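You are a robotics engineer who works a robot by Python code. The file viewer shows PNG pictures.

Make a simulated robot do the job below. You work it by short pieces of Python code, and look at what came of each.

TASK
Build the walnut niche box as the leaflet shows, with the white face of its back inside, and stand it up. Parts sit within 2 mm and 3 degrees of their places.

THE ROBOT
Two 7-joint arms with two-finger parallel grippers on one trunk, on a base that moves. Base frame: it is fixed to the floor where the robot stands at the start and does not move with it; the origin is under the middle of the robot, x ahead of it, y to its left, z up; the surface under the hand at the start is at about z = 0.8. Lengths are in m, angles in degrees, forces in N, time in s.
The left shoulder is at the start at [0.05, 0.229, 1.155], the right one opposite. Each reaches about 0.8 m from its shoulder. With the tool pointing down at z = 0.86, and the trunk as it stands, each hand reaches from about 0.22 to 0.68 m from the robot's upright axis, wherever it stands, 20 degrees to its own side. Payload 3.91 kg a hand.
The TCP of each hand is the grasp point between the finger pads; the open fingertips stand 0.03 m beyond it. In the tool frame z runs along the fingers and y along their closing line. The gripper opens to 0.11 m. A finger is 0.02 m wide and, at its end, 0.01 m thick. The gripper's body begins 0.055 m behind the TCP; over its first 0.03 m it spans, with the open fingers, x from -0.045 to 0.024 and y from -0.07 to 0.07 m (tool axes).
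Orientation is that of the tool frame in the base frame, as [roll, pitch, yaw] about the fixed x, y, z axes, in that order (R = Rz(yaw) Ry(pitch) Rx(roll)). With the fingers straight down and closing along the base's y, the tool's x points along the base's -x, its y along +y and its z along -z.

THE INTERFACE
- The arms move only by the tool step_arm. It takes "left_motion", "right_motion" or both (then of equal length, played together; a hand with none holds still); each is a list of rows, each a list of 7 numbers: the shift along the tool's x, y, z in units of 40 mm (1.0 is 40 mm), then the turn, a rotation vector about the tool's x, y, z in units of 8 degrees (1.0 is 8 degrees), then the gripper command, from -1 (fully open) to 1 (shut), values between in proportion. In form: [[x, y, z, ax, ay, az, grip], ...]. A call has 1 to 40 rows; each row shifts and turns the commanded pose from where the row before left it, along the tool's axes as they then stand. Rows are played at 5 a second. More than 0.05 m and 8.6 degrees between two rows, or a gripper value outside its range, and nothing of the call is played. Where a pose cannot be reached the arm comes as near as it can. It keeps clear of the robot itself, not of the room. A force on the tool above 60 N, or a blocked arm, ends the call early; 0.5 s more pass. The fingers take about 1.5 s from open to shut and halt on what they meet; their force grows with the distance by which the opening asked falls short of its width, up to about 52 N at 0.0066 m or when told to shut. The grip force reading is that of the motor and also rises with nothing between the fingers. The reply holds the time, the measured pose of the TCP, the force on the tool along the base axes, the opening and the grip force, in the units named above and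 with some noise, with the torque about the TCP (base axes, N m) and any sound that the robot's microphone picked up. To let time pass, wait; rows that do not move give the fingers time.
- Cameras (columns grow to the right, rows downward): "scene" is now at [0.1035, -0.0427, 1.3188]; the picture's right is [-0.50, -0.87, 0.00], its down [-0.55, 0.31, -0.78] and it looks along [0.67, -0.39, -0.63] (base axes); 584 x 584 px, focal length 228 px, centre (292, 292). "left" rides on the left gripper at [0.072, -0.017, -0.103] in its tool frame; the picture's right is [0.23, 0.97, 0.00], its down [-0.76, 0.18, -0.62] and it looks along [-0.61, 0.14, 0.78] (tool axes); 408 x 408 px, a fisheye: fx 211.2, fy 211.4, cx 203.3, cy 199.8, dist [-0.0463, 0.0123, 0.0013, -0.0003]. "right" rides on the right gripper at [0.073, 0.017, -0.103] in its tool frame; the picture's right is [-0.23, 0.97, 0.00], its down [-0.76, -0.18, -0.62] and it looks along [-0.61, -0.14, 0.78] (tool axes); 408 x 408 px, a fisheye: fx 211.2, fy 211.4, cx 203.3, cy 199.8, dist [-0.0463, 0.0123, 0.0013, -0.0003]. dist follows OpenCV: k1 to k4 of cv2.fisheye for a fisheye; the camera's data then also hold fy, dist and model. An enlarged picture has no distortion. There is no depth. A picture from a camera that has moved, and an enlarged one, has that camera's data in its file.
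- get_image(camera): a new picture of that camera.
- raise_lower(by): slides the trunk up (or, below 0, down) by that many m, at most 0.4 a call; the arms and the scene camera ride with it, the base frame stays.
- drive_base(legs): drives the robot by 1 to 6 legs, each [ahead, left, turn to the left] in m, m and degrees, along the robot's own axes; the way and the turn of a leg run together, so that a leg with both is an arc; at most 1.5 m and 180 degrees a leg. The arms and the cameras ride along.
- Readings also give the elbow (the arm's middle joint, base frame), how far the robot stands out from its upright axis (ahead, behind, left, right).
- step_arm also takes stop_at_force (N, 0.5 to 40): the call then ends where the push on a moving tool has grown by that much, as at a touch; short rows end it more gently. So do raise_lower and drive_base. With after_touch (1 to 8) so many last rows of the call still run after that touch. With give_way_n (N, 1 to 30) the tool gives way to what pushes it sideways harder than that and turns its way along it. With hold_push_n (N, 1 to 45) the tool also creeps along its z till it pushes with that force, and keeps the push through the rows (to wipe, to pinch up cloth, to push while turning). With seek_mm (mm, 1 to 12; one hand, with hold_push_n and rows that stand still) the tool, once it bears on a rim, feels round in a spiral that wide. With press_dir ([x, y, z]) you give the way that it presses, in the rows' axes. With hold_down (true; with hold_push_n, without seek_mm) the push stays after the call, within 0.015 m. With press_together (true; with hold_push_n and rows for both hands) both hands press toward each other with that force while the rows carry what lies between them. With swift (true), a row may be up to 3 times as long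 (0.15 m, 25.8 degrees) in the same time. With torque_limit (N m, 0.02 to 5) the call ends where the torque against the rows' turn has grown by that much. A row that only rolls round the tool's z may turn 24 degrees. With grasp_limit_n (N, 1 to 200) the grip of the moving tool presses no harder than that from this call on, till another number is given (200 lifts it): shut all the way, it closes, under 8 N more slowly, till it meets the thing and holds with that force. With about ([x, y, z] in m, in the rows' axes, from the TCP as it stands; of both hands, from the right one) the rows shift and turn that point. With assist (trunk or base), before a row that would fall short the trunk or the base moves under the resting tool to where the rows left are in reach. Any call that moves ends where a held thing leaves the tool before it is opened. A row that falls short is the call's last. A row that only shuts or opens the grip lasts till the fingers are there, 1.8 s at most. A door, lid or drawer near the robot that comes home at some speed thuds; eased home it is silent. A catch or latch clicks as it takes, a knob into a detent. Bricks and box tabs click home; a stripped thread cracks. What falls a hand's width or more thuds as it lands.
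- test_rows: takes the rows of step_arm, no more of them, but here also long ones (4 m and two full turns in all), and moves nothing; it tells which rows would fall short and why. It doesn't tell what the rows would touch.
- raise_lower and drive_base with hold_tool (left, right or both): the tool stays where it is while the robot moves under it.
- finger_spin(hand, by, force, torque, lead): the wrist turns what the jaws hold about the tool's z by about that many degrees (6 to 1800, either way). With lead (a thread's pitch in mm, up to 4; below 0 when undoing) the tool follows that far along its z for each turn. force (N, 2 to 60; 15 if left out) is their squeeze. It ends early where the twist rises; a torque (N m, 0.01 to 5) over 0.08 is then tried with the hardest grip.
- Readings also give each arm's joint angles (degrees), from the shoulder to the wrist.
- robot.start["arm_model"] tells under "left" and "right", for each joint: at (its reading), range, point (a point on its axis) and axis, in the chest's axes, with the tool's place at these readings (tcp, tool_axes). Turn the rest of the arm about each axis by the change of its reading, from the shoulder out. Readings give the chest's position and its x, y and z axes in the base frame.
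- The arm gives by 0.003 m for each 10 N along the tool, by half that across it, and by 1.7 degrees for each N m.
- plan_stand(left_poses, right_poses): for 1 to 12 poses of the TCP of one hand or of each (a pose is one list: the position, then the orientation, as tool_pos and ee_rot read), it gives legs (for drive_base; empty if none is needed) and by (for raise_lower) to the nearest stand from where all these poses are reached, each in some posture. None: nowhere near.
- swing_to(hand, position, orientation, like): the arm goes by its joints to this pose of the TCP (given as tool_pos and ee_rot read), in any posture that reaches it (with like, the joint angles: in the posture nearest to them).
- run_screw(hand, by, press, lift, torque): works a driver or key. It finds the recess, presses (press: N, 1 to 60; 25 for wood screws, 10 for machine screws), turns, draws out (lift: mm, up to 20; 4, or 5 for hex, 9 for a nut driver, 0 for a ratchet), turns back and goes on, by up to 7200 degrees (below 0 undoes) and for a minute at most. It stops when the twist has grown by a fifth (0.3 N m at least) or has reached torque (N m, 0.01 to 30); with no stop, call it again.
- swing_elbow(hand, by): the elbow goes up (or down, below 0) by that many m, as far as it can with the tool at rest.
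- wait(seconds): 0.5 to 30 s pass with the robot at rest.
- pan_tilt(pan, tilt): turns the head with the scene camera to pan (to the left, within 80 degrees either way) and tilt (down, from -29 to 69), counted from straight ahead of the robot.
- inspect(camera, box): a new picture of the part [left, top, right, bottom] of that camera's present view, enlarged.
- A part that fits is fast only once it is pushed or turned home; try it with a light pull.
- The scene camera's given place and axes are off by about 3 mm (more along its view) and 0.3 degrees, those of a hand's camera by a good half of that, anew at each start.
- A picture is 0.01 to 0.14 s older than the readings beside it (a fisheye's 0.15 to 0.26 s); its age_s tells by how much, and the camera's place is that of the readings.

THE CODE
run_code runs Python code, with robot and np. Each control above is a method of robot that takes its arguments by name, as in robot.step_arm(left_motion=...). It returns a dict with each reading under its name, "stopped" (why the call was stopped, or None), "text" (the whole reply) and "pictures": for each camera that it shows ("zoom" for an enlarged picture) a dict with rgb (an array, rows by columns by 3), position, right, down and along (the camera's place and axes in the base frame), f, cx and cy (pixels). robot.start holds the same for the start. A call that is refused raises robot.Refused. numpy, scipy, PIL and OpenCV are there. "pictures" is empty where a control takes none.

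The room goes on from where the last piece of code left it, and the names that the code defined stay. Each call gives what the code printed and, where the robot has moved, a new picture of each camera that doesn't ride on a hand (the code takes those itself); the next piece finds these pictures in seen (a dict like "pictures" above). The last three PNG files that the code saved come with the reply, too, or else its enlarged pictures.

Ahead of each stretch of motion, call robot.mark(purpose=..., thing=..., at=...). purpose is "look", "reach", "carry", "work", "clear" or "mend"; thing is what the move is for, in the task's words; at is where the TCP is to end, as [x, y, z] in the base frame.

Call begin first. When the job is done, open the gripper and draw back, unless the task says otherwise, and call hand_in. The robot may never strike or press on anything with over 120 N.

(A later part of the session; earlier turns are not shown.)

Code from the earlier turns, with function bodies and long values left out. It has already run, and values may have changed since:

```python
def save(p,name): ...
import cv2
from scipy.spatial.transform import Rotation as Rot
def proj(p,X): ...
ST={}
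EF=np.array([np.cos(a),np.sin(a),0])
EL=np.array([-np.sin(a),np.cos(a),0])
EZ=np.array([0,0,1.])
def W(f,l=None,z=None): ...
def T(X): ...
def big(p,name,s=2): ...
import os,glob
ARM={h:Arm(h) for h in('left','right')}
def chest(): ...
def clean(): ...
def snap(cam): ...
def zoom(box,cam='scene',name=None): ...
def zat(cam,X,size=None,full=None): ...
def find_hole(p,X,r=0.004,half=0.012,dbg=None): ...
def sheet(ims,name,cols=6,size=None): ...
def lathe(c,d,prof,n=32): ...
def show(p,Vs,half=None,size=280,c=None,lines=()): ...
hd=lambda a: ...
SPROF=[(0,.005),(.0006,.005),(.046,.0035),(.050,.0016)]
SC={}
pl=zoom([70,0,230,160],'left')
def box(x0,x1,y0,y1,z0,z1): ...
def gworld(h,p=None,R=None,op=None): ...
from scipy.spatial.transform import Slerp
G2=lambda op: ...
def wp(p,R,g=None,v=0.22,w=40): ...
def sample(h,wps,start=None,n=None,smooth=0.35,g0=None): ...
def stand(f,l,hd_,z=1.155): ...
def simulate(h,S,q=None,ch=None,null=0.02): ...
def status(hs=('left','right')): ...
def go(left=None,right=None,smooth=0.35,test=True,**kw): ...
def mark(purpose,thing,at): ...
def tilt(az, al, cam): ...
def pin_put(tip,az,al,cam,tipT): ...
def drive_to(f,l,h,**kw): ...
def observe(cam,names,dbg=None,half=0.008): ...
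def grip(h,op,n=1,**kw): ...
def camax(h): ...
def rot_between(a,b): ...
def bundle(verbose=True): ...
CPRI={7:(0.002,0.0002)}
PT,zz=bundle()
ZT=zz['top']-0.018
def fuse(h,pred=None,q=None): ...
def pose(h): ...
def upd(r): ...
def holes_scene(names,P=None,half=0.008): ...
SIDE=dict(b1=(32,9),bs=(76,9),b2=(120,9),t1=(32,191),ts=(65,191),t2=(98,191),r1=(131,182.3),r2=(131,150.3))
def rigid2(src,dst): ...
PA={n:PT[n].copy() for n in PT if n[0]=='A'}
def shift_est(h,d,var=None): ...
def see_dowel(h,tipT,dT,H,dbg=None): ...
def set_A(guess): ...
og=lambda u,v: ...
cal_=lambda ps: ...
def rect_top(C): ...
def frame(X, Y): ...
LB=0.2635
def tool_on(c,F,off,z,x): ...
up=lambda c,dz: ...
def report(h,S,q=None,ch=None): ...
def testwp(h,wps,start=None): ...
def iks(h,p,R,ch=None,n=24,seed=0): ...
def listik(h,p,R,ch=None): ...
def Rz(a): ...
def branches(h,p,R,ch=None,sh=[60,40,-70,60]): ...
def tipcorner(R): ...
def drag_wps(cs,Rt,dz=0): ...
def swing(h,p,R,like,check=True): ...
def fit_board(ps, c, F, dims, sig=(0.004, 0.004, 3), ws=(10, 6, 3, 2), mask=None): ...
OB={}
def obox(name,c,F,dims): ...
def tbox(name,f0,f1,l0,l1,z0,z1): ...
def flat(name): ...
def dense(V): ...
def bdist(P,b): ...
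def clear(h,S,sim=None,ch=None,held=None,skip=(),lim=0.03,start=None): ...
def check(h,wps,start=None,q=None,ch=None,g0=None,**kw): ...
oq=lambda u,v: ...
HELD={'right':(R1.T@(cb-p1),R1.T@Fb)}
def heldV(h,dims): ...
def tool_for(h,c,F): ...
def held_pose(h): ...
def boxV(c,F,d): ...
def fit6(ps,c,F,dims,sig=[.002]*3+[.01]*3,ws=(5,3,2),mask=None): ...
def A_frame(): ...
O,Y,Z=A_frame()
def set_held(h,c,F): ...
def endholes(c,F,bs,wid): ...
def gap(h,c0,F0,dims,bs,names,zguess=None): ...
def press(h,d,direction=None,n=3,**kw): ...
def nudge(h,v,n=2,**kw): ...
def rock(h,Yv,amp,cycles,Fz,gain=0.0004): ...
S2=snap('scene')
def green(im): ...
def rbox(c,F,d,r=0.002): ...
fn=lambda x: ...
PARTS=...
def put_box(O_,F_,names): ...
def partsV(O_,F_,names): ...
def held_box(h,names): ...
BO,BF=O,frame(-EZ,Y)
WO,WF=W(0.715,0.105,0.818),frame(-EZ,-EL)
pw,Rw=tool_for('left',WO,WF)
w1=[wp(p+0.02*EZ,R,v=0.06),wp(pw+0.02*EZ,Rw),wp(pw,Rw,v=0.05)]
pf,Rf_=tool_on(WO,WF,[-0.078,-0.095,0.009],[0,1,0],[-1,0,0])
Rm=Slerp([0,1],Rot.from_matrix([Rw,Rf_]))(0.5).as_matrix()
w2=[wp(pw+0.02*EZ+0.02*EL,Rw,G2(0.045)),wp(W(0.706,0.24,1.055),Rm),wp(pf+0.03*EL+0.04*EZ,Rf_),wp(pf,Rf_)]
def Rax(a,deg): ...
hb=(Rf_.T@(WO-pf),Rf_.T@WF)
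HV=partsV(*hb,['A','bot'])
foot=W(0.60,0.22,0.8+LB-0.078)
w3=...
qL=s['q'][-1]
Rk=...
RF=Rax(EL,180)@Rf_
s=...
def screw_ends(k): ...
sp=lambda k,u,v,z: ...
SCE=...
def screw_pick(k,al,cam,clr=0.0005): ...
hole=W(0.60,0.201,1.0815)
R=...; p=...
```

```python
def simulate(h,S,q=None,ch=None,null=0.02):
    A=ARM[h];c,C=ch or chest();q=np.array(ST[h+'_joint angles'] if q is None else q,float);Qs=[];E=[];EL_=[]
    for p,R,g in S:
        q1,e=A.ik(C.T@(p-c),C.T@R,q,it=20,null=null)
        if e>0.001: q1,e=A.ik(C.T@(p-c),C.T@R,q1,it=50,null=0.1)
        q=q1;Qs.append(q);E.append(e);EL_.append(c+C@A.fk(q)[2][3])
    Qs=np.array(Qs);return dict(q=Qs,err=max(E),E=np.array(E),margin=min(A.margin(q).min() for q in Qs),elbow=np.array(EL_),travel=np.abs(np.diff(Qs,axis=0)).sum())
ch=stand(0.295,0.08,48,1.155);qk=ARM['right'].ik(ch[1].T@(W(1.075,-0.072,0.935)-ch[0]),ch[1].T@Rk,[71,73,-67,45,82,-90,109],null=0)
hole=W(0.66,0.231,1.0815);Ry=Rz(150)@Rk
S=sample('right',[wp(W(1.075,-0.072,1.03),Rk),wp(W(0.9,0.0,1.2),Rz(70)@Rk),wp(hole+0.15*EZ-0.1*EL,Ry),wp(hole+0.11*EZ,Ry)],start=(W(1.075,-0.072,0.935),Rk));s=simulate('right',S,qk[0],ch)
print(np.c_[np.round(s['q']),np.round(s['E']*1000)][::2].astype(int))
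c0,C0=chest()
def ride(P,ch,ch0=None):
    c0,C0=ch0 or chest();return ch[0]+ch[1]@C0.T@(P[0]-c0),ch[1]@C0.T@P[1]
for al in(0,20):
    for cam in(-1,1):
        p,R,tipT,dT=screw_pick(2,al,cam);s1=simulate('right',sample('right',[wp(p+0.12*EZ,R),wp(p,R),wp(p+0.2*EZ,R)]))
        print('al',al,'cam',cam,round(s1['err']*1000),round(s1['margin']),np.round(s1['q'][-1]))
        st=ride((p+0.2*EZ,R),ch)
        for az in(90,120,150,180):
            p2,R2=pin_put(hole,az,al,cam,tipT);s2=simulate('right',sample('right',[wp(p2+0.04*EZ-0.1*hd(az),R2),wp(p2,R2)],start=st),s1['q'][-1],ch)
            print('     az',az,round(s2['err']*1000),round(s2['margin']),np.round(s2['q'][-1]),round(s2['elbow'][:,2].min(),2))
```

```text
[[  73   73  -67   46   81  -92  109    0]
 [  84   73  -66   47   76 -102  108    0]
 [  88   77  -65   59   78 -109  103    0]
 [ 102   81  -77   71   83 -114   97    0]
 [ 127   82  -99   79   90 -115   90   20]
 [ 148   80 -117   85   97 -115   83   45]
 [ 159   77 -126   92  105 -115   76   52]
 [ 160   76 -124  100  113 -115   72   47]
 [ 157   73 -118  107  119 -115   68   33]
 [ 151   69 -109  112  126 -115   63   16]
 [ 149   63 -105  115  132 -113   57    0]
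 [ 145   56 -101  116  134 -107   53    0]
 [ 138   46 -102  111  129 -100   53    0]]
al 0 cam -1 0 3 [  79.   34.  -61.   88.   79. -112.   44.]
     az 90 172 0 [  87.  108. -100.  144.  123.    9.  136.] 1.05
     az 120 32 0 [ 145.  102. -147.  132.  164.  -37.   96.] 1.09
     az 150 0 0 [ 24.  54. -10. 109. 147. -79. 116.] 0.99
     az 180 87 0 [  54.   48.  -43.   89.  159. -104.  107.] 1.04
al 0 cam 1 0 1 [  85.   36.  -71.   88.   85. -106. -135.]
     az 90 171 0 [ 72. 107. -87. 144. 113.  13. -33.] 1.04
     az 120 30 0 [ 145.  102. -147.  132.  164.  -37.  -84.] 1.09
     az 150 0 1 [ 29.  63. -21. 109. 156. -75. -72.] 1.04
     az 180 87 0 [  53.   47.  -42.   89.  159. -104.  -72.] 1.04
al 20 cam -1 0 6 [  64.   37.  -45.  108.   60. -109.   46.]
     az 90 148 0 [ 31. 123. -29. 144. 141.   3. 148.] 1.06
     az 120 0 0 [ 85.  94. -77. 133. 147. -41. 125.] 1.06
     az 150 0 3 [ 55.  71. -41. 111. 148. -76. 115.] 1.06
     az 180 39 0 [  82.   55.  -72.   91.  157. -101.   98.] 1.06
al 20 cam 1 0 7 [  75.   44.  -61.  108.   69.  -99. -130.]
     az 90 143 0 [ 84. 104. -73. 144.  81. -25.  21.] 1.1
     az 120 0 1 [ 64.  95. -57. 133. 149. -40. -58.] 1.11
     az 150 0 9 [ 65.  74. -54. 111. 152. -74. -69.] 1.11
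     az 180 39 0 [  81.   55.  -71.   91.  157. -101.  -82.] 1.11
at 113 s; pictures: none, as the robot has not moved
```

```python
M2=(0.28,-0.08,57);ch=stand(*M2,1.155);AZF=30
RFt=Rz(AZF)@RF;foot=W(0.61,0.22,0.8+LB-0.078)
fO,fF=foot+RFt@hb[0],RFt@hb[1];hole=fO+fF@[0.018,-0.076,0.009];print('hole',T(hole),'foot corners',[np.round(T(v)[:2],3).tolist() for v in partsV(fO,fF,['bot'])[0][:4]])
put_box(fO,fF,['A','bot'])
report('left',[(foot,RFt,1)]*6,qL,ch)
qk=ARM['right'].ik(ch[1].T@(W(1.075,-0.072,0.935)-ch[0]),ch[1].T@Rk,[71,73,-67,45,82,-90,109],null=0);print(np.round(qk[0]),qk[1])
Ry=Rz(140)@Rk
wk=[wp(W(1.075,-0.072,1.02),Rk),wp(W(0.82,-0.05,1.05),Rz(50)@Rk),wp(hole+0.16*EZ-0.12*EL+0.05*EF,Rz(110)@Rk),wp(hole+0.15*EZ,Ry),wp(hole+0.11*EZ,Ry)]
s=check('right',wk,start=(W(1.075,-0.072,0.935),Rk),q=qk[0],ch=ch,g0=G2(0.075));print(np.c_[np.round(s['q']),np.round(s['E']*1000)][::3].astype(int))
for al in(0,20):
    for cam in(-1,1):
        p,R,tipT,dT=screw_pick(2,al,cam);s1=simulate('right',sample('right',[wp(p+0.12*EZ,R),wp(p,R),wp(p+0.15*EZ,R)]))
        print('al',al,'cam',cam,round(s1['err']*1000),round(s1['margin']),np.round(s1['q'][-1]))
        st=ride((p+0.15*EZ,R),ch)
        for az in(90,110,130,150):
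            p2,R2=pin_put(hole,az,al,cam,tipT);s2=simulate('right',sample('right',[wp(p2+0.04*EZ-0.1*hd(az),R2),wp(p2,R2)],start=st),s1['q'][-1],ch)
            print('     az',az,round(s2['err']*1000),round(s2['margin']),np.round(s2['q'][-1]),round(s2['elbow'][:,2].min(),2))
print(T(st[0]))
```

```text
hole [0.6195 0.2035 1.0815] foot corners [[0.58, 0.254], [0.595, 0.263], [0.65, 0.133], [0.665, 0.142]]
left n 6 err 0.0 margin 37 elbow z min 1.07 q end [74, 14, -97, 69, -2, 61, 72]
[ 74.  68. -67.  42.  80. -91. 120.] 2.6207296904512683e-07
right n 23 err 0.0 margin 0 elbow z min 1.13 q end [125, 33, -95, 93, 121, -102, 69]
right clear: finger-key -3@0, body-drivers 25@0, finger-drivers 28@3
[[  75   68  -67   43   79  -92  120    0]
 [  82   76  -66   61   80 -103  123    0]
 [  79   89  -65   97   91 -103  123    0]
 [  81   91  -61  118  100 -107  121    0]
 [ 119   77  -88  117  111 -114  115    0]
 [ 135   59  -96  109  124 -112  102    0]
 [ 132   43  -94   98  125 -109   84    0]
 [ 126   32  -95   92  121 -104   69    0]]
al 0 cam -1 0 7 [  72.   35.  -61.   89.   74. -108.   43.]
     az 90 251 0 [ 85.  79. -97. 144. 164.  39.  98.] 1.08
     az 110 31 0 [ 120.   82. -131.  138.   96.   11.  169.] 1.09
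     az 130 0 6 [ 20.  59. -14. 122. 131. -41. 125.] 1.01
     az 150 0 1 [ 45.  60. -40. 105. 154. -61. 106.] 1.05
al 0 cam 1 0 1 [  79.   37.  -71.   89.   81. -102. -136.]
     az 90 248 0 [-35. 121.  18. 144. 145.  52. -48.] 1.11
     az 110 1 0 [ 115.   82. -126.  138.   96.   10.  -11.] 1.11
     az 130 0 3 [ 24.  64. -20. 122. 139. -37. -61.] 1.03
     az 150 0 0 [ 33.  46. -17. 105. 136. -70. -59.] 0.98
al 20 cam -1 0 11 [  57.   38.  -45.  109.   54. -104.   44.]
     az 90 94 0 [  29.   -6.    6.  144.   32. -112.  171.] 0.89
     az 110 4 0 [-17. 112.  18. 137. 115.  -4. 170.] 1.03
     az 130 0 9 [ 43.  66. -28. 122. 118. -52. 147.] 1.03
     az 150 0 6 [ 54.  57. -36. 106. 132. -71. 128.] 1.03
al 20 cam 1 0 7 [  69.   44.  -62.  109.   63.  -94. -130.]
     az 90 177 0 [ 65.  73. -52. 144.  46. -53.  54.] 1.08
     az 110 0 5 [ 36.  70. -21. 137.  85. -43.   6.] 1.07
     az 130 0 16 [ 56.  72. -44. 122. 126. -45. -38.] 1.08
     az 150 0 15 [ 62.  62. -48. 106. 139. -67. -57.] 1.08
[0.7114 0.2372 0.9821]
at 113 s; pictures: none, as the robot has not moved
```

```python
put_box(WO,WF,[])
ps_,Rs_,tipS,dS=screw_pick(2,20,1)
wr=[wp(ps_+0.12*EZ,Rs_,G2(0.03)),wp(ps_+0.025*EZ,Rs_,v=0.12)];check('right',wr)
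p,R=pose('left')
mark('work','bottom board',p+0.02*EZ)
go(left=[wp(p+0.022*EZ,R,v=0.04)],smooth=0.2);upd(robot.wait(seconds=0.5));status(['left'])
bo,bf=held_pose('left');pq=zat('scene',bo+bf@[0,-0.07,0.07],size=130)
clean();sheet([show(pq,partsV(bo,bf,['A','bot']),half=292,size=584,c=(292,292))],'a.png')
```

```text
right n 23 err 0.0 margin 7 elbow z min 0.9 q end [55, 44, -67, 104, 51, -80, -130]
right clear: finger-B 16@22, finger-table 25@22
left T [ 634.2   74.1 1044.1] z [-0.004 -0.001 -1.   ] x [-0.999 -0.042  0.005] F [ 0.4  0.5 -8.5] M [-0.3  -0.06  0.  ] w 0.0179 gf 51.7 q [99, 46, -86, 111, -80, 97, -111] el [0.5  0.34 1.19]
at 115 s; pictures: scene, a.png
```

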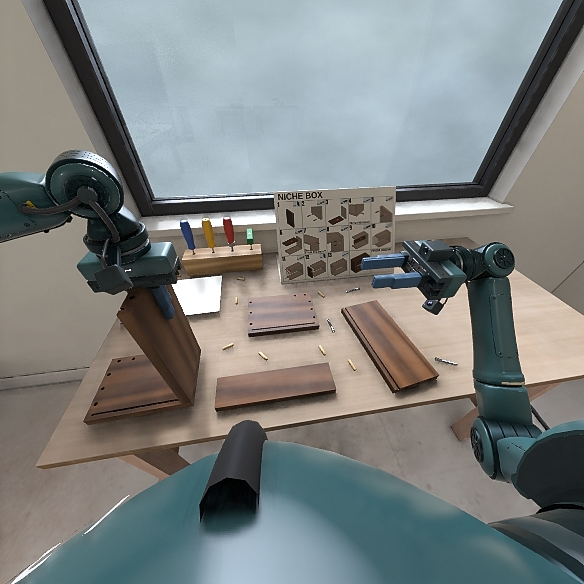

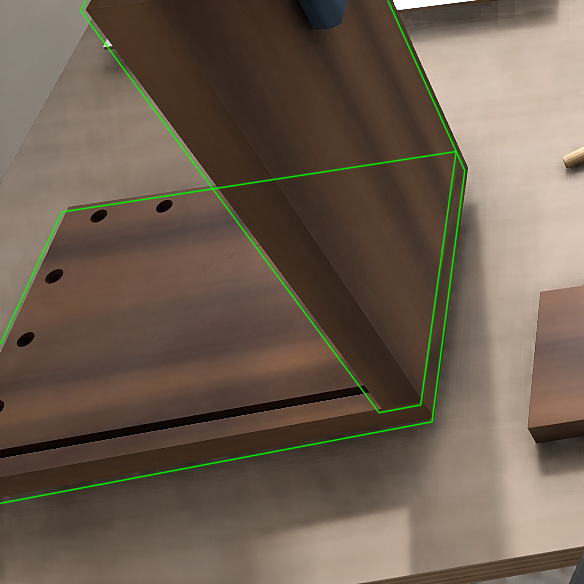

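```python
pw,Rw=tool_for('left',WO,WF)
mark('carry','side and bottom',pw)
go(left=[wp(pw+0.022*EZ,Rw),wp(pw+0.008*EZ,Rw,v=0.06)],right=wr)
go(left=[wp(pw-0.008*EZ,Rw,v=0.02)],smooth=0,stop_at_force=8);status()
for n in PA: pass
HOLEB={n:np.array([0,-b/1000,t/1000]) for n,(b,t) in SIDE.items()}
def find_box(O_,F_,names,half=0.012,x=0.0):
    G={n:O_+F_@(HOLEB[n]+[x,0,0]) for n in names};o=holes_scene(names,G,half)
    R,t,e=rigid2([G[n] for n in o],[o[n] for n in o]);R3=np.eye(3);R3[:2,:2]=R;O2=R3@O_+np.r_[t,0]
    print('box seen',list(o),'err',round(e*1000,2),'O',np.round(T(O2)*1000,1),'turn',round(np.degrees(np.arctan2(R[1,0],R[0,0])),2));return O2,R3@F_
BO,BF=find_box(WO,WF,['t1','ts','t2','r1','r2'])
pr=snap('right');clean();big(pr,'a.png')
```

```text
>>  stopped in row 4 (left hand): the force on the tool changed by as much as was asked; the commanded pose now lies on the row's line, as far along as the tool got
left T [ 708.2  181.8 1027.6] z [-0.001  0.012 -1.   ] x [-0.01  -1.    -0.012] F [ 0.6 -0.4 -5. ] M [ 0.03 -0.2   0.  ] w 0.0179 gf 52.0 q [98, 53, -91, 94, -85, 96, -48] el [0.47 0.36 1.18]
right T [ 720.2 -288.   855.6] z [ 0.341  0.034 -0.94 ] x [0.935 0.093 0.342] F [-0.4  0.8  0.1] M [ 0.03 -0.03  0.  ] w 0.0305 gf 0.1 q [50, 42, -60, 104, 47, -83, -133] el [ 0.46 -0.52  1.01]
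box seen ['t1', 'ts', 't2', 'r1', 'r2'] err 0.14 O [715.7 106.3 818. ] turn -0.71
at 122 s; pictures: scene, a.png
```

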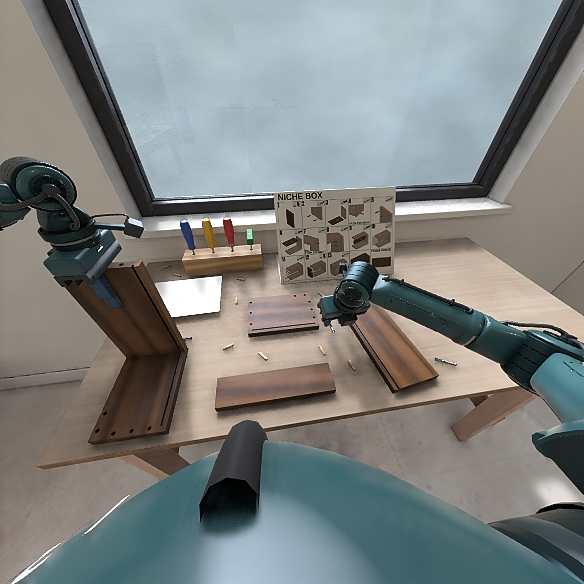

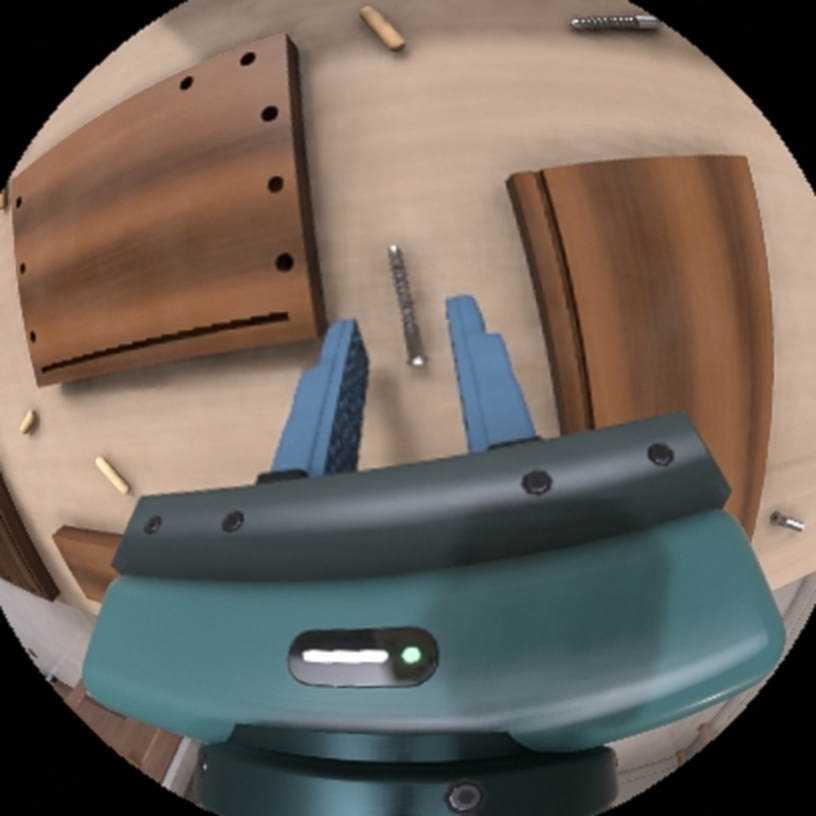

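```python
observe('right',[n for n in PT if n[0]=='B']);observe('scene',[n for n in PT if n[0]=='B'])
p0,R0=pose('right');G=gworld('right');ims=[];FZ=[]
for s in(1,-1):
    X=p0+R0@[0.0,s*ST['right_grip_width']/2,0.03];pz=zat('right',X,size=50);FZ.append(pz)
    ims.append(show(pz,[G[0] if s>0 else G[1]],half=204,size=580,c=(204,204)))
    print(s,'model corner px',(proj(pz,p0+R0@[0.01,s*ST['right_grip_width']/2,0.03])[0])*580/408,'px per mm',np.linalg.norm(proj(pz,X+R0[:,1]*0.001)-proj(pz,X))*580/408)
a,b=SCE[2];pzs=zat('right',(a+b)/2,size=90);ims.append(show(pzs,[lathe(a,(b-a)/np.linalg.norm(b-a),SPROF)],half=204,size=580,c=(204,204)))
clean();sheet(ims,'a.png',cols=3)
```

```text
right Bb1 [-1.3  0.7] Bbs [-1.3  0.6] Br1 [-1.1  0.1] Br2 [-1.1  0.2] Bt1 [-1.6  0.2] Bt2 [-1.2  0.1] Bts [-1.4  0.2]
scene Bb1 [-0.   0.2] Bb2 [-0.   0.1] Bbs [-0.   0.1] Br1 [0.1 0.1] Br2 [0.1 0.2] Bt1 [0.  0.2] Bt2 [0.1 0.1] Bts [-0.   0.1]
1 model corner px [251.0837 171.0196] px per mm 14.722267578392366
-1 model corner px [249.389  170.9205] px per mm 13.902291993285194
at 122 s; pictures: a.png
```

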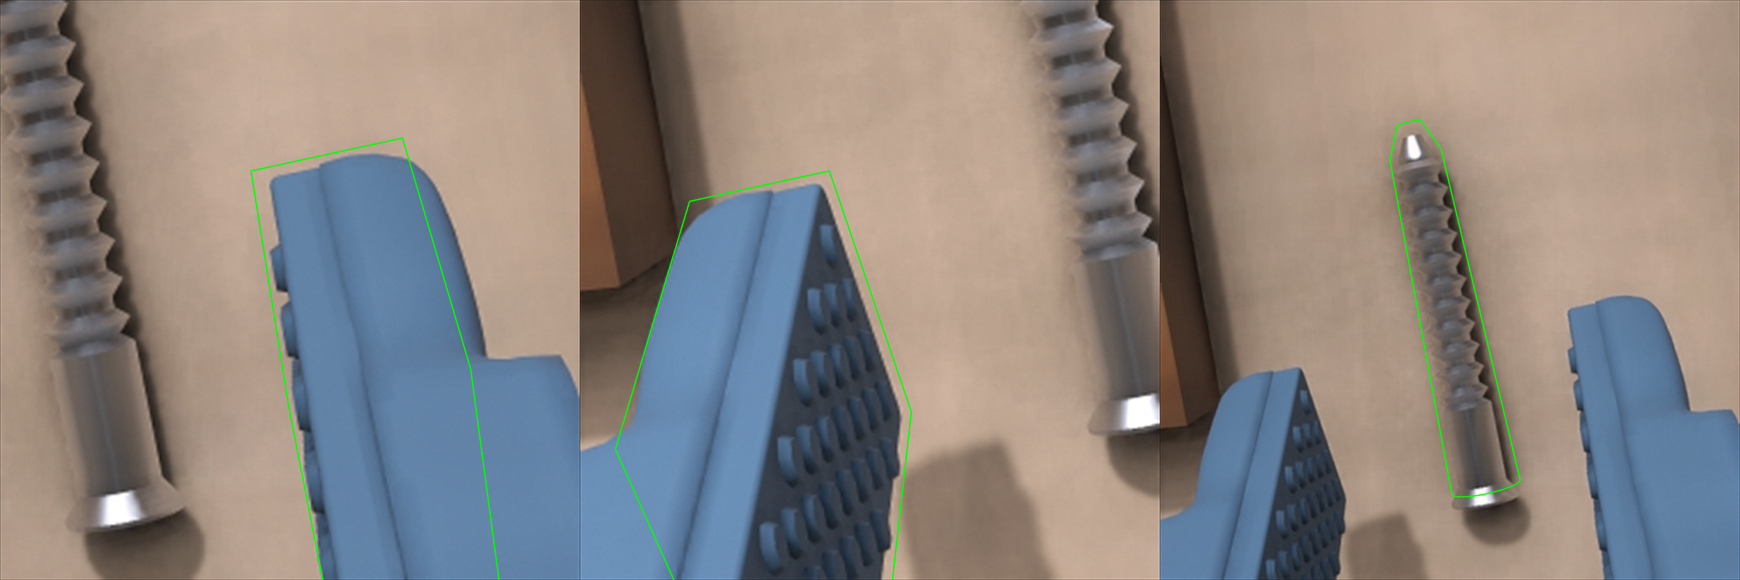

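```python
CPRI[13]=(0.0,0.0002)
PT,zz=bundle();print(T(PT['Bb1']))
shift_est('right',0.0012*EF-0.0002*EL,0.0005**2)
p,R=pose('left');mark('clear','side and bottom',p)
nudge('left',-0.0012*EZ);grip('left',0.045);fuse('left')
BO,BF=find_box(BO,BF,['t1','ts','t2','r1','r2'],half=0.008);put_box(BO,BF,['A','bot'])
p,R=pose('left')
pf,Rf_=tool_on(BO,BF,[-0.078,-0.094,0.009],[0,1,0],[-1,0,0]);Rm=Slerp([0,1],Rot.from_matrix([R,Rf_]))(0.5).as_matrix()
w2=[wp(p+0.02*EZ+0.02*EL,R),wp(BO+BF@[-0.237,-0.135,0.009],Rm),wp(pf+0.03*EL+0.04*EZ,Rf_),wp(pf,Rf_,v=0.1)];check('left',w2)
mark('reach','screw',ps_)
go(right=[wp(ps_,Rs_,v=0.04)]);print(np.round(T(ST['right_force']),1));grip('right',None,grasp_limit_n=200);status(['right'])
p1,R1=pose('right');a,b=SCE[2];d=(b-a)/np.linalg.norm(b-a);tipS=R1.T@(a+0.05*d-p1);tipS[1]=0;dS=R1.T@d
pzs=zat('right',(a+b)/2,size=100);im1=show(pzs,[lathe(a,d,SPROF)],half=204,size=500,c=(204,204))
mark('reach','bottom board',pf)
wr=[wp(p1+0.06*EZ,R1,v=0.1),wp(W(0.60,-0.45,1.10),tilt(60,45,1))];check('right',wr)
go(left=w2,right=wr);grip('left',None);status()
p1,R1=pose('right');pzs=zat('right',p1+R1@(tipS-0.025*dS),size=100);im2=show(pzs,[lathe(p1+R1@(tipS-0.05*dS),R1@dS,SPROF)],half=204,size=500,c=(204,204))
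pl=snap('left');clean();sheet([im1,im2,cv2.resize(pl['rgb'],(500,500))],'a.png')
```

```text
scene [ 2.88 -1.19  0.89] [ 0.103  0.165 -0.028] sd [0.65 0.61 0.86]
left [-0.05  2.05  0.82] [-0.013  0.016  0.049] sd [0.59 0.19 0.67]
right [0.11 0.03 0.08] [-0.066 -0.004  0.024] sd [0.71 0.19 0.74]
z {'top': np.float64(0.818000097572542)} rms mm 0.042 pt sd [0.5401 0.526 ]
[ 0.7632 -0.0599  0.818 ]
box seen ['t1', 'ts', 't2', 'r1', 'r2'] err 0.14 O [715.3 105.9 818. ] turn -0.03
left n 17 err 0.0 margin 18 elbow z min 1.03 q end [53, 50, -76, 48, -9, 93, -117]
left clear: body-xbot 8@0, finger-xbot 13@0
[ 0.6 -0.1  0.4]
right T [ 719.7 -288.4  831.7] z [ 0.341  0.035 -0.939] x [0.935 0.093 0.343] F [0.4 0.4 0.6] M [0. 0. 0.] w 0.0053 gf 52.3 q [47, 41, -61, 102, 45, -80, -133] el [ 0.45 -0.52  1.  ]
right n 13 err 224.5 margin 0 elbow z min 1.0 q end [170, 106, -147, 116, 113, -85, -172]
right clear: finger-table 6@0, finger-B 22@0
TEST: right hand would fall short: row 12, 13, 14, 15, 16, 17 (row 12: joint 7 at its end (1 is at the shoulder); short by 0.025 m and 5.0 degrees; another posture of the arm reaches the last pose; with assist the robot looks for a place from which the rows are in reach)
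Traceback (most recent call last):
  File "code78", line 17, in <module>
    go(left=w2,right=wr);grip('left',None);status()
    ~~^^^^^^^^^^^^^^^^^^
  File "code20", line 62, in go
    return play({h:torows(h,S) for h,S in mk(left,right,smooth).items()},test=test,**kw)
  File "code33", line 62, in play
    if 'every row is in reach' not in t: print('TEST:',t);raise RuntimeError('not in reach')
                                                          ^^^^^^^^^^^^^^^^^^^^^^^^^^^^^^^^^^
RuntimeError: not in reach
at 127 s; pictures: scene, 702_zoom.png, 703_zoom.png, 709_zoom.png
```

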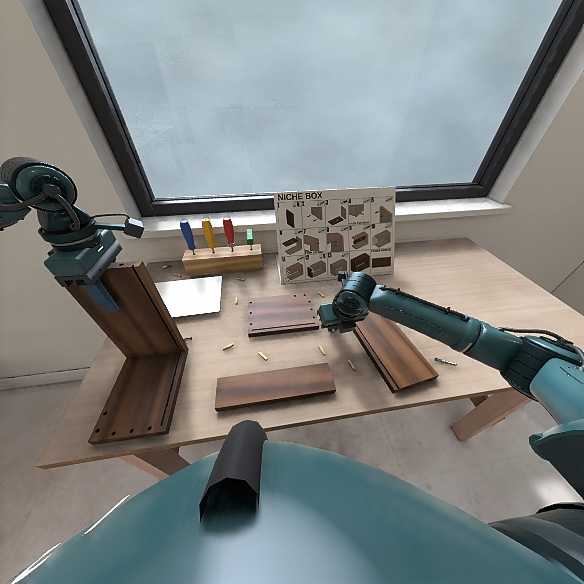

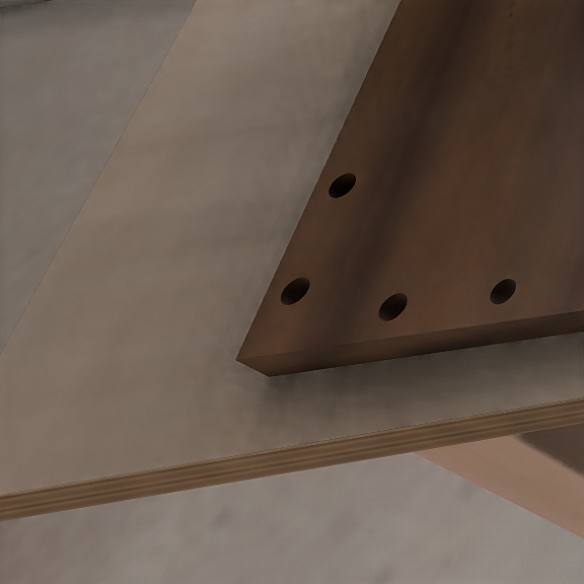

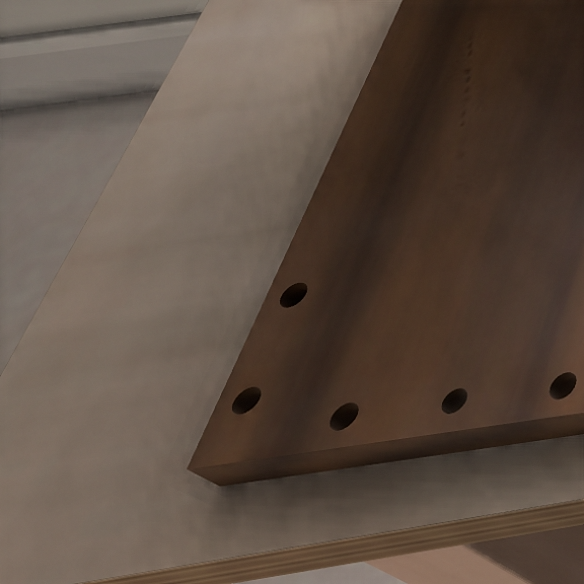

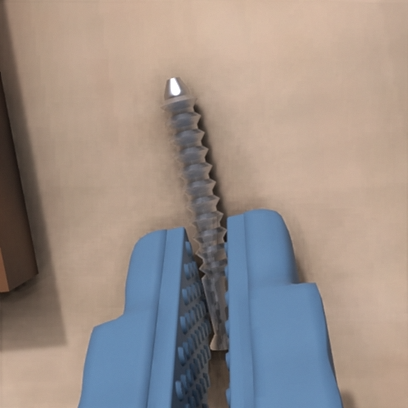

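```python
p1,R1=pose('right')
wr=[wp(p1+0.06*EZ,R1,v=0.1),wp(W(0.60,-0.46,1.13),tilt(80,70,-1))];s=check('right',wr);testwp('right',wr)
mark('reach','bottom board',pf)
go(left=w2,right=wr);grip('left',None);status()
p1,R1=pose('right');pzs=zat('right',p1+R1@(tipS-0.025*dS),size=100);im2=show(pzs,[lathe(p1+R1@(tipS-0.05*dS),R1@dS,SPROF)],half=204,size=500,c=(204,204))
pl=snap('left');pr=snap('right');clean();sheet([im2,cv2.resize(pl['rgb'],(500,500)),cv2.resize(pr['rgb'],(500,500))],'a.png')
```

```text
right n 21 err 0.0 margin 0 elbow z min 1.0 q end [40, 96, -37, 98, 164, -77, -83]
right clear: finger-table 6@0, finger-B 22@0
right every row is in reach
left T [707.2 199.1 893.7] z [-0.005 -1.    -0.001] x [-0.004 -0.001  1.   ] F [-0.1 -0.5  0.1] M [ 0.01  0.05 -0.01] w 0.0177 gf 52.2 q [52, 50, -75, 48, -10, 93, -117] el [0.44 0.36 1.03]
right T [ 599.7 -459.7 1130.2] z [ 0.168  0.924 -0.344] x [-0.062 -0.338 -0.939] F [ 0.8  0.7 -0.6] M [-0.01 -0.    0.  ] w 0.0055 gf 52.2 q [33, 97, -31, 98, 165, -77, -84] el [ 0.27 -0.64  1.19]
at 132 s; pictures: scene, a.png
```

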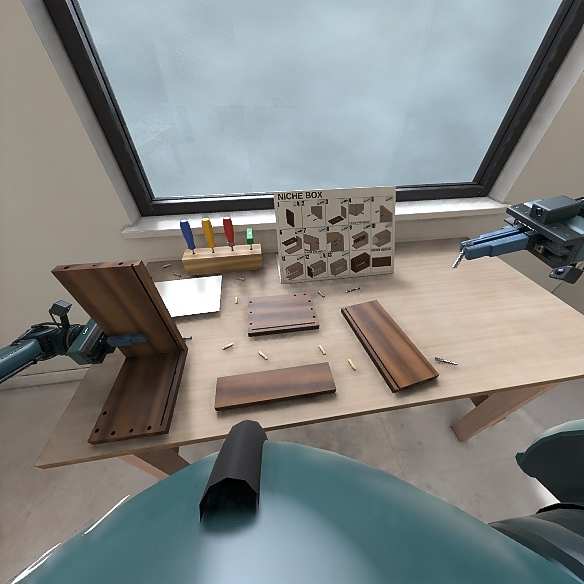

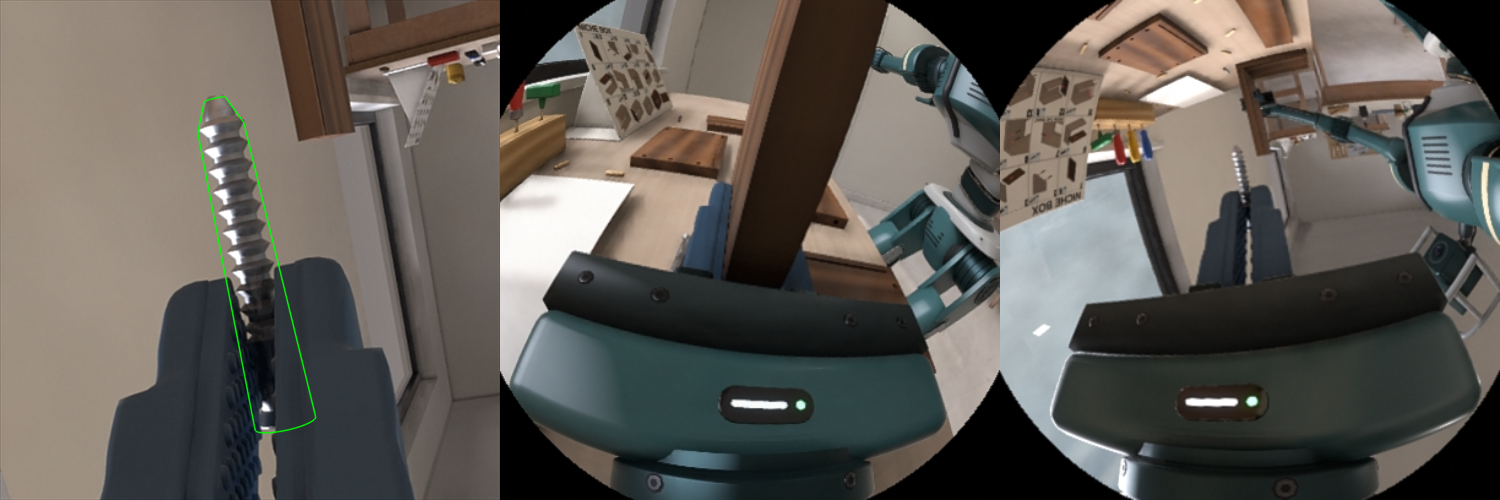

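```python
ph=zoom([280,90,408,300],'left');c,C=chest();rb=np.array([c[0],c[1],0])
L_=[]
for z in(0.68,0.78,0.80):
    for x0,y0 in((0.10,0.15),(0.15,0.20)):
        L_.append(rb+np.array([[-.1,y0,z],[x0,y0,z],[x0,-y0,z],[-.1,-y0,z]])@C.T)
im=show(ph,[],half=204,size=900,c=(204,204),lines=[L_[2],L_[3]]);im2=show(ph,[],half=204,size=900,c=(204,204),lines=[L_[0],L_[1]])
clean();sheet([im,im2],'a.png',size=750)
```

```text
at 132 s; pictures: a.png
```

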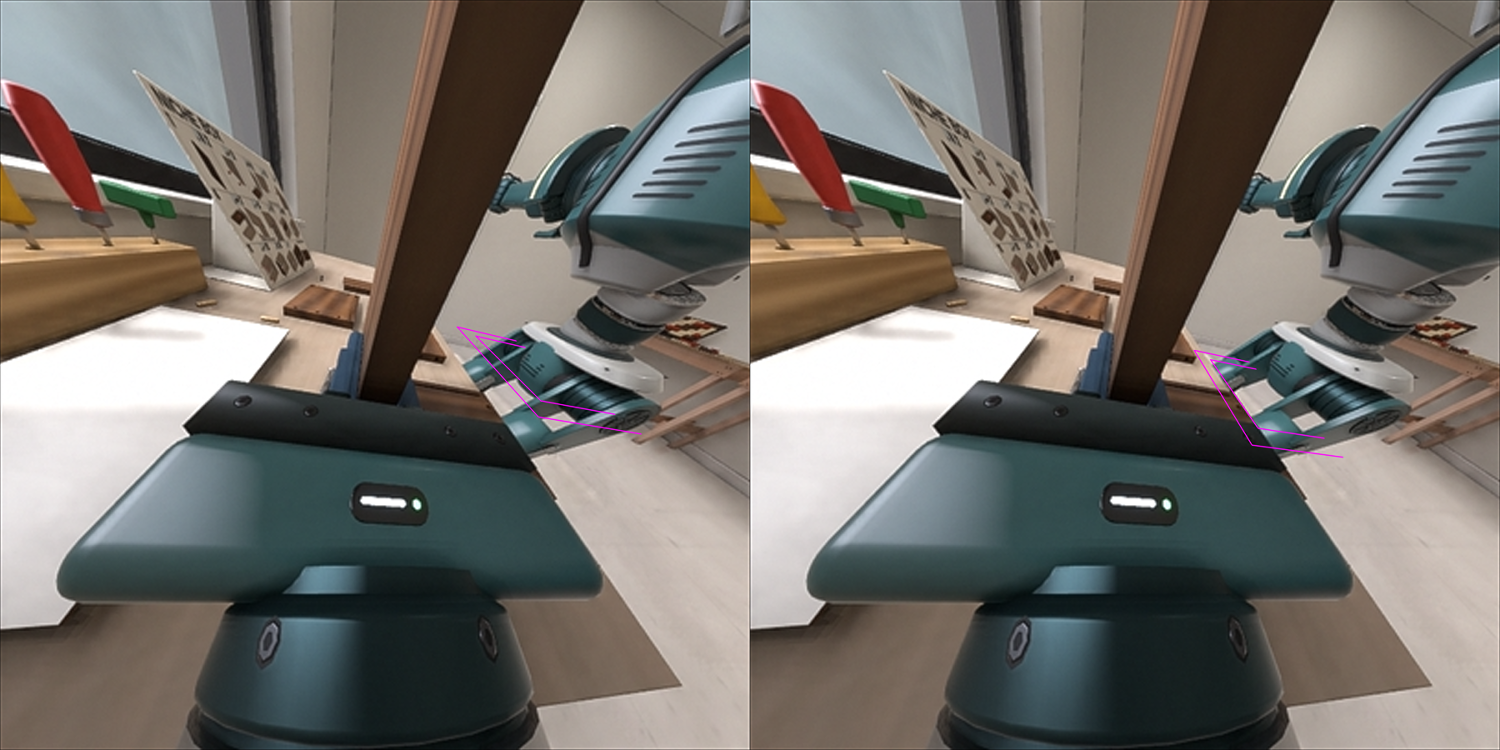

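```python
put_box(BO,BF,[]);set_held('left',BO,BF);HV=held_box('left',['A','bot'])
p,R=pose('left')
fF=Rz(30)@frame(EZ,-EL);fO=W(0.62,0.205,0.8+LB)-fF@[0,-0.076,0.009]
pF,RFt=tool_for('left',fO,fF);print(T(pF),T(RFt.T))
w3=[wp(p+0.04*EZ,R,v=0.1),wp(W(0.69,0.21,0.985),Rax(EL,60)@R),wp(W(0.66,0.22,1.03),Rz(12)@Rax(EL,120)@R),wp(pF+0.025*EZ,RFt)]
check('left',w3,held=HV)
mark('carry','side and bottom',pF)
go(left=w3);upd(robot.wait(seconds=0.5));status(['left'])
bo,bf=held_pose('left');pq=zat('scene',bo+bf@[-0.08,-0.07,0.07],size=220)
clean();sheet([show(pq,partsV(bo,bf,['A','bot']),half=292,size=584,c=(292,292))],'a.png')
```

```text
[0.6118 0.2199 0.9878] [[ 0.004   0.001  -1.    ]
 [ 0.8699  0.4932  0.0039]
 [ 0.4932 -0.8699  0.0011]]
left n 27 err 0.0 margin 23 elbow z min 1.03 q end [60, 96, -90, 110, 19, 51, 51]
left clear: held-table 6@0
left T [ 612.5  220.8 1011.8] z [ 0.492 -0.871  0.002] x [ 0.005 -0.    -1.   ] F [ 0.7  0.2 -7. ] M [ 0.04  0.35 -0.02] w 0.0177 gf 52.1 q [58, 95, -88, 110, 19, 51, 51] el [0.26 0.44 1.16]
at 139 s; pictures: scene, a.png
```

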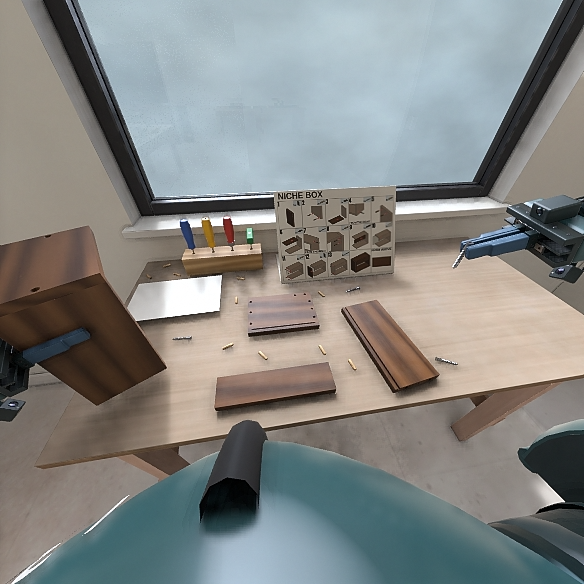

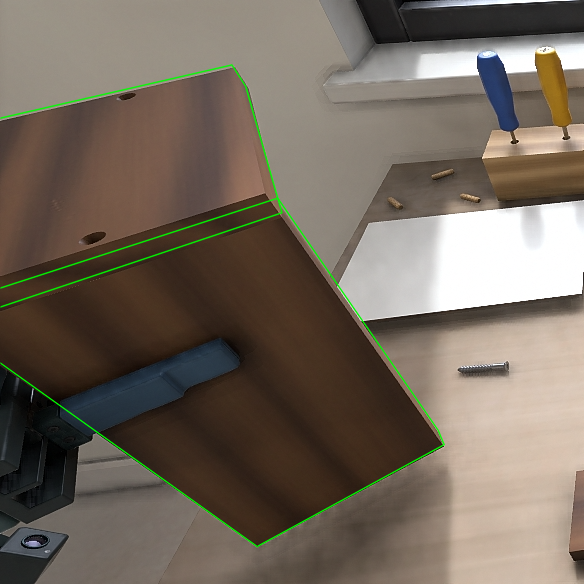

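```python
p4=zat('scene',W(0.746,0.128,0.804),size=48);save(p4,'s4.png');os.rename('s4.png','s4.keep')
def drive(f,l,h,hold=None):
    c0,C0=chest();r=drive_to(f,l,h,**({'hold_tool':hold} if hold else {}))
    for k in('left','right'): fuse(k)
    return r
mark('carry','side and bottom',pF)
drive(*M2,hold='left');status()
upd(robot.pan_tilt(pan=-20,tilt=40))
bo,bf=held_pose('left');print(T(bo),T(bf.T))
```

```text
base [ 0.2787 -0.0842] 58.0 out [0.574, 0.295, 0.355, 0.597]
left T [ 605.   227.5 1010.4] z [ 0.506 -0.862  0.001] x [ 0.002 -0.    -1.   ] F [-0.3 -0.  -7.3] M [-0.04  0.31  0.  ] w 0.0177 gf 51.9 q [74, 15, -92, 71, -7, 62, 78] el [0.21 0.36 1.07]
right T [ 789.3   50.  1128.8] z [-0.698  0.628 -0.344] x [ 0.254 -0.232 -0.939] F [-0.5  0.2 -0.2] M [-0.05 -0.02  0.  ] w 0.0055 gf 52.0 q [36, 96, -33, 98, 164, -78, -82] el [ 0.76 -0.32  1.18]
[0.6449 0.143  1.0861] [[ 0.0018  0.0014  1.    ]
 [ 0.5132 -0.8583  0.0003]
 [ 0.8583  0.5132 -0.0023]]
at 148 s; pictures: scene, 732_zoom.png
```

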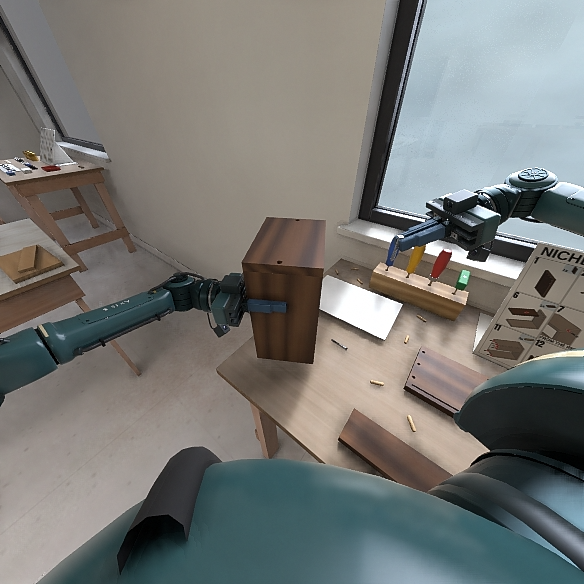

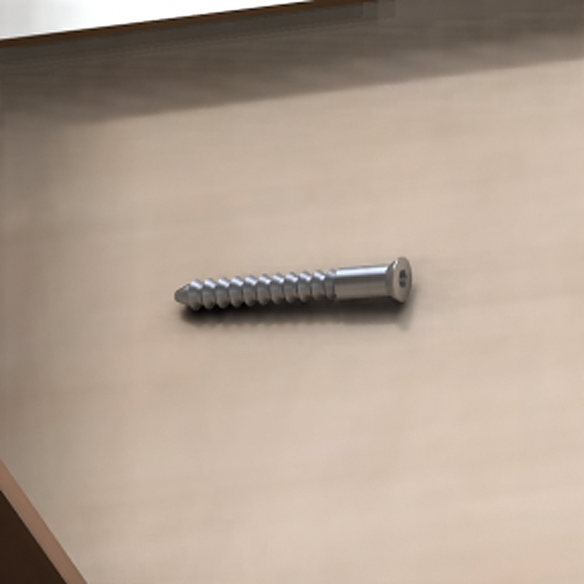

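```python
observe('scene',[n for n in PT if n[0]=='B']);PT,zz=bundle()
p,R=pose('left');bo,bf=held_pose('left');low=min(v[:,2].min() for v in partsV(bo,bf,['bot']))-0.8;print(low)
go(left=[wp(p-(low-0.004)*EZ,R,v=0.06)],smooth=0.2)
go(left=[wp(p-(low+0.008)*EZ,R,v=0.015)],smooth=0,stop_at_force=9);print(np.round(T(ST['left_force']),1))
f=T(ST['left_force'])[2];nudge('left',-EZ*(3-f)*0.0003);upd(robot.wait(seconds=0.5));status(['left'])
bo,bf=held_pose('left');bo[2]=0.8+LB
ZA=0.8+LB+0.018
def top_holes(bo,bf,x=0.018,dbg=None):
    G=[bo+bf@[x,-0.076,0.009],bo+bf@[x,-0.065,0.191]];out=[]
    for X in G:
        X[2]=ZA;p=zat('scene',X,size=64);h=find_hole(p,X,r=0.0045,half=0.012,dbg=dbg);print(np.round(T(h['X'])*1000,1),np.round(T(h['X']-X)*1000,1),round(h['r']*1000,2),round(h['rms']*1000,2));out.append(h['X'])
    print('spacing',np.linalg.norm(out[0]-out[1]),np.hypot(.182,.011));return out
dbg=[];TH=top_holes(bo,bf,dbg=dbg);dbg.append(zat('scene',TH[0],size=20)['rgb'])
clean();sheet(dbg,'a.png',size=400)
```

```text
scene Bb1 [1.2 0. ] Bb2 [1.1 0. ] Bbs [ 1.1 -0. ]
scene [ 2.24 -1.1   0.79] [0.113 0.19  0.002] sd [0.55 0.6  0.62]
left [-0.28  2.07  0.63] [-0.015  0.003  0.078] sd [0.58 0.19 0.65]
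right [0.2  0.02 0.05] [-0.08  -0.007  0.056] sd [0.71 0.19 0.72]
z {'top': np.float64(0.8180154470489304)} rms mm 0.043 pt sd [0.4586 0.4054]
0.022552983460494502
>>  stopped in row 5 (left hand): the force on the tool changed by as much as was asked; the commanded pose now lies on the row's line, as far along as the tool got
[ 1.3  0.1 -4.5]
left T [604.2 227.3 987.5] z [ 0.508 -0.861  0.004] x [ 0.004 -0.002 -1.   ] F [-2.4  1.3  4.5] M [0.42 0.88 0.06] w 0.0177 gf 52.0 q [72, 14, -92, 68, -7, 63, 76] el [0.22 0.36 1.06]
[ 613.4  213.5 1081.5] [0.8 0.8 0. ] 4.82 0.27
[ 776.7  296.9 1081.5] [ 2.4 -0.2  0. ] 5.09 0.12
spacing 0.18332540428238275 0.18233211456021672
at 153 s; pictures: scene, a.png
```

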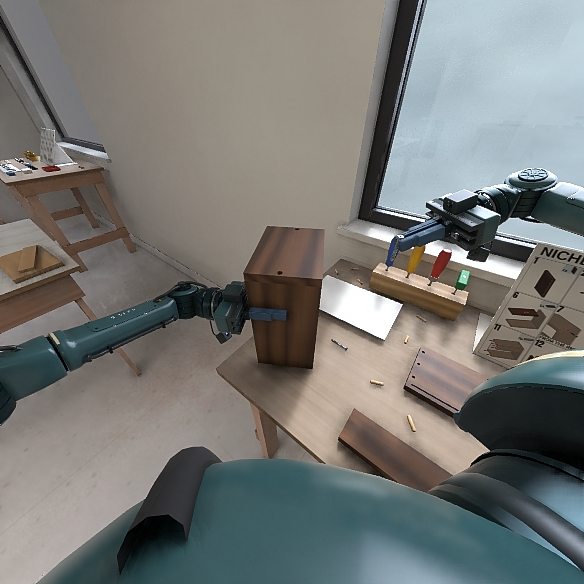

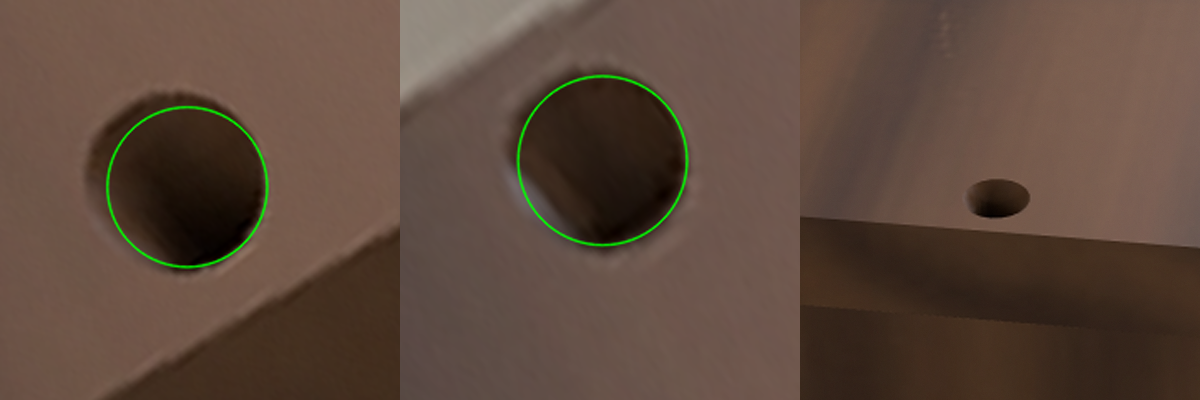

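```python
def top_holes(bo,bf,x=0.018,dbg=None,which=(0,1),half=0.012):
    G=[bo+bf@[x,-0.076,0.009],bo+bf@[x,-0.065,0.191]];out=[]
    for i in which:
        X=G[i];p=zat('scene',X,size=64);h=find_hole(p,X,r=0.0055,half=half,dbg=dbg);print(np.round(T(h['X'])*1000,1),np.round(T(h['X']-X)*1000,1),round(h['r']*1000,2),round(h['rms']*1000,2));out.append(h['X'])
    if len(out)>1: print('spacing',np.linalg.norm(out[0]-out[1]),np.hypot(.182,.011))
    return out
TH=top_holes(bo,bf);H=TH[0];put_box(bo,bf,['A','bot'])
p1,R1=pose('right');R2=rot_between(R1@dS,-EZ)@R1;p2=H+0.008*EZ-R2@tipS
wr=[wp(p2+0.015*EZ,R2),wp(p2,R2,v=0.06)];check('right',wr,held=[box(-.004,.004,-.004,.004,-.004,.004)+tipS-0.004*dS])
mark('carry','screw',p2-0.026*EZ)
go(right=wr);upd(robot.wait(seconds=0.5));status(['right'])
p1,R1=pose('right');tip=p1+R1@tipS;d=R1@dS
ps=zat('scene',tip+0.015*EZ,size=64);pz=zat('right',tip+0.01*EZ,size=110)
clean();sheet([show(q,[lathe(tip-0.05*d,d,SPROF),lathe(H,EZ,[(0,.0055)])],half=q['rgb'].shape[0]/2,size=600,c=[q['rgb'].shape[0]/2]*2) for q in(ps,pz)],'a.png')
```

```text
[ 613.9  214.5 1081.3] [1.2 1.7 0. ] 5.41 0.04
[ 777.4  297.8 1081.1] [3.1 0.7 0. ] 5.41 0.09
spacing 0.18359228299602146 0.18233211456021672
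right n 8 err 0.0 margin 1 elbow z min 1.08 q end [54, 63, -35, 115, 124, -59, -38]
right clear: held-xA 7@7, held-xbot 25@7
right T [ 633.9  196.3 1137.1] z [-0.686  0.624 -0.374] x [ 0.278 -0.251 -0.927] F [ 0.9 -0.2 -1. ] M [ 0.   -0.01  0.01] w 0.0055 gf 52.0 q [57, 63, -38, 115, 125, -59, -38] el [ 0.8  -0.19  1.08]
at 156 s; pictures: scene, a.png
```

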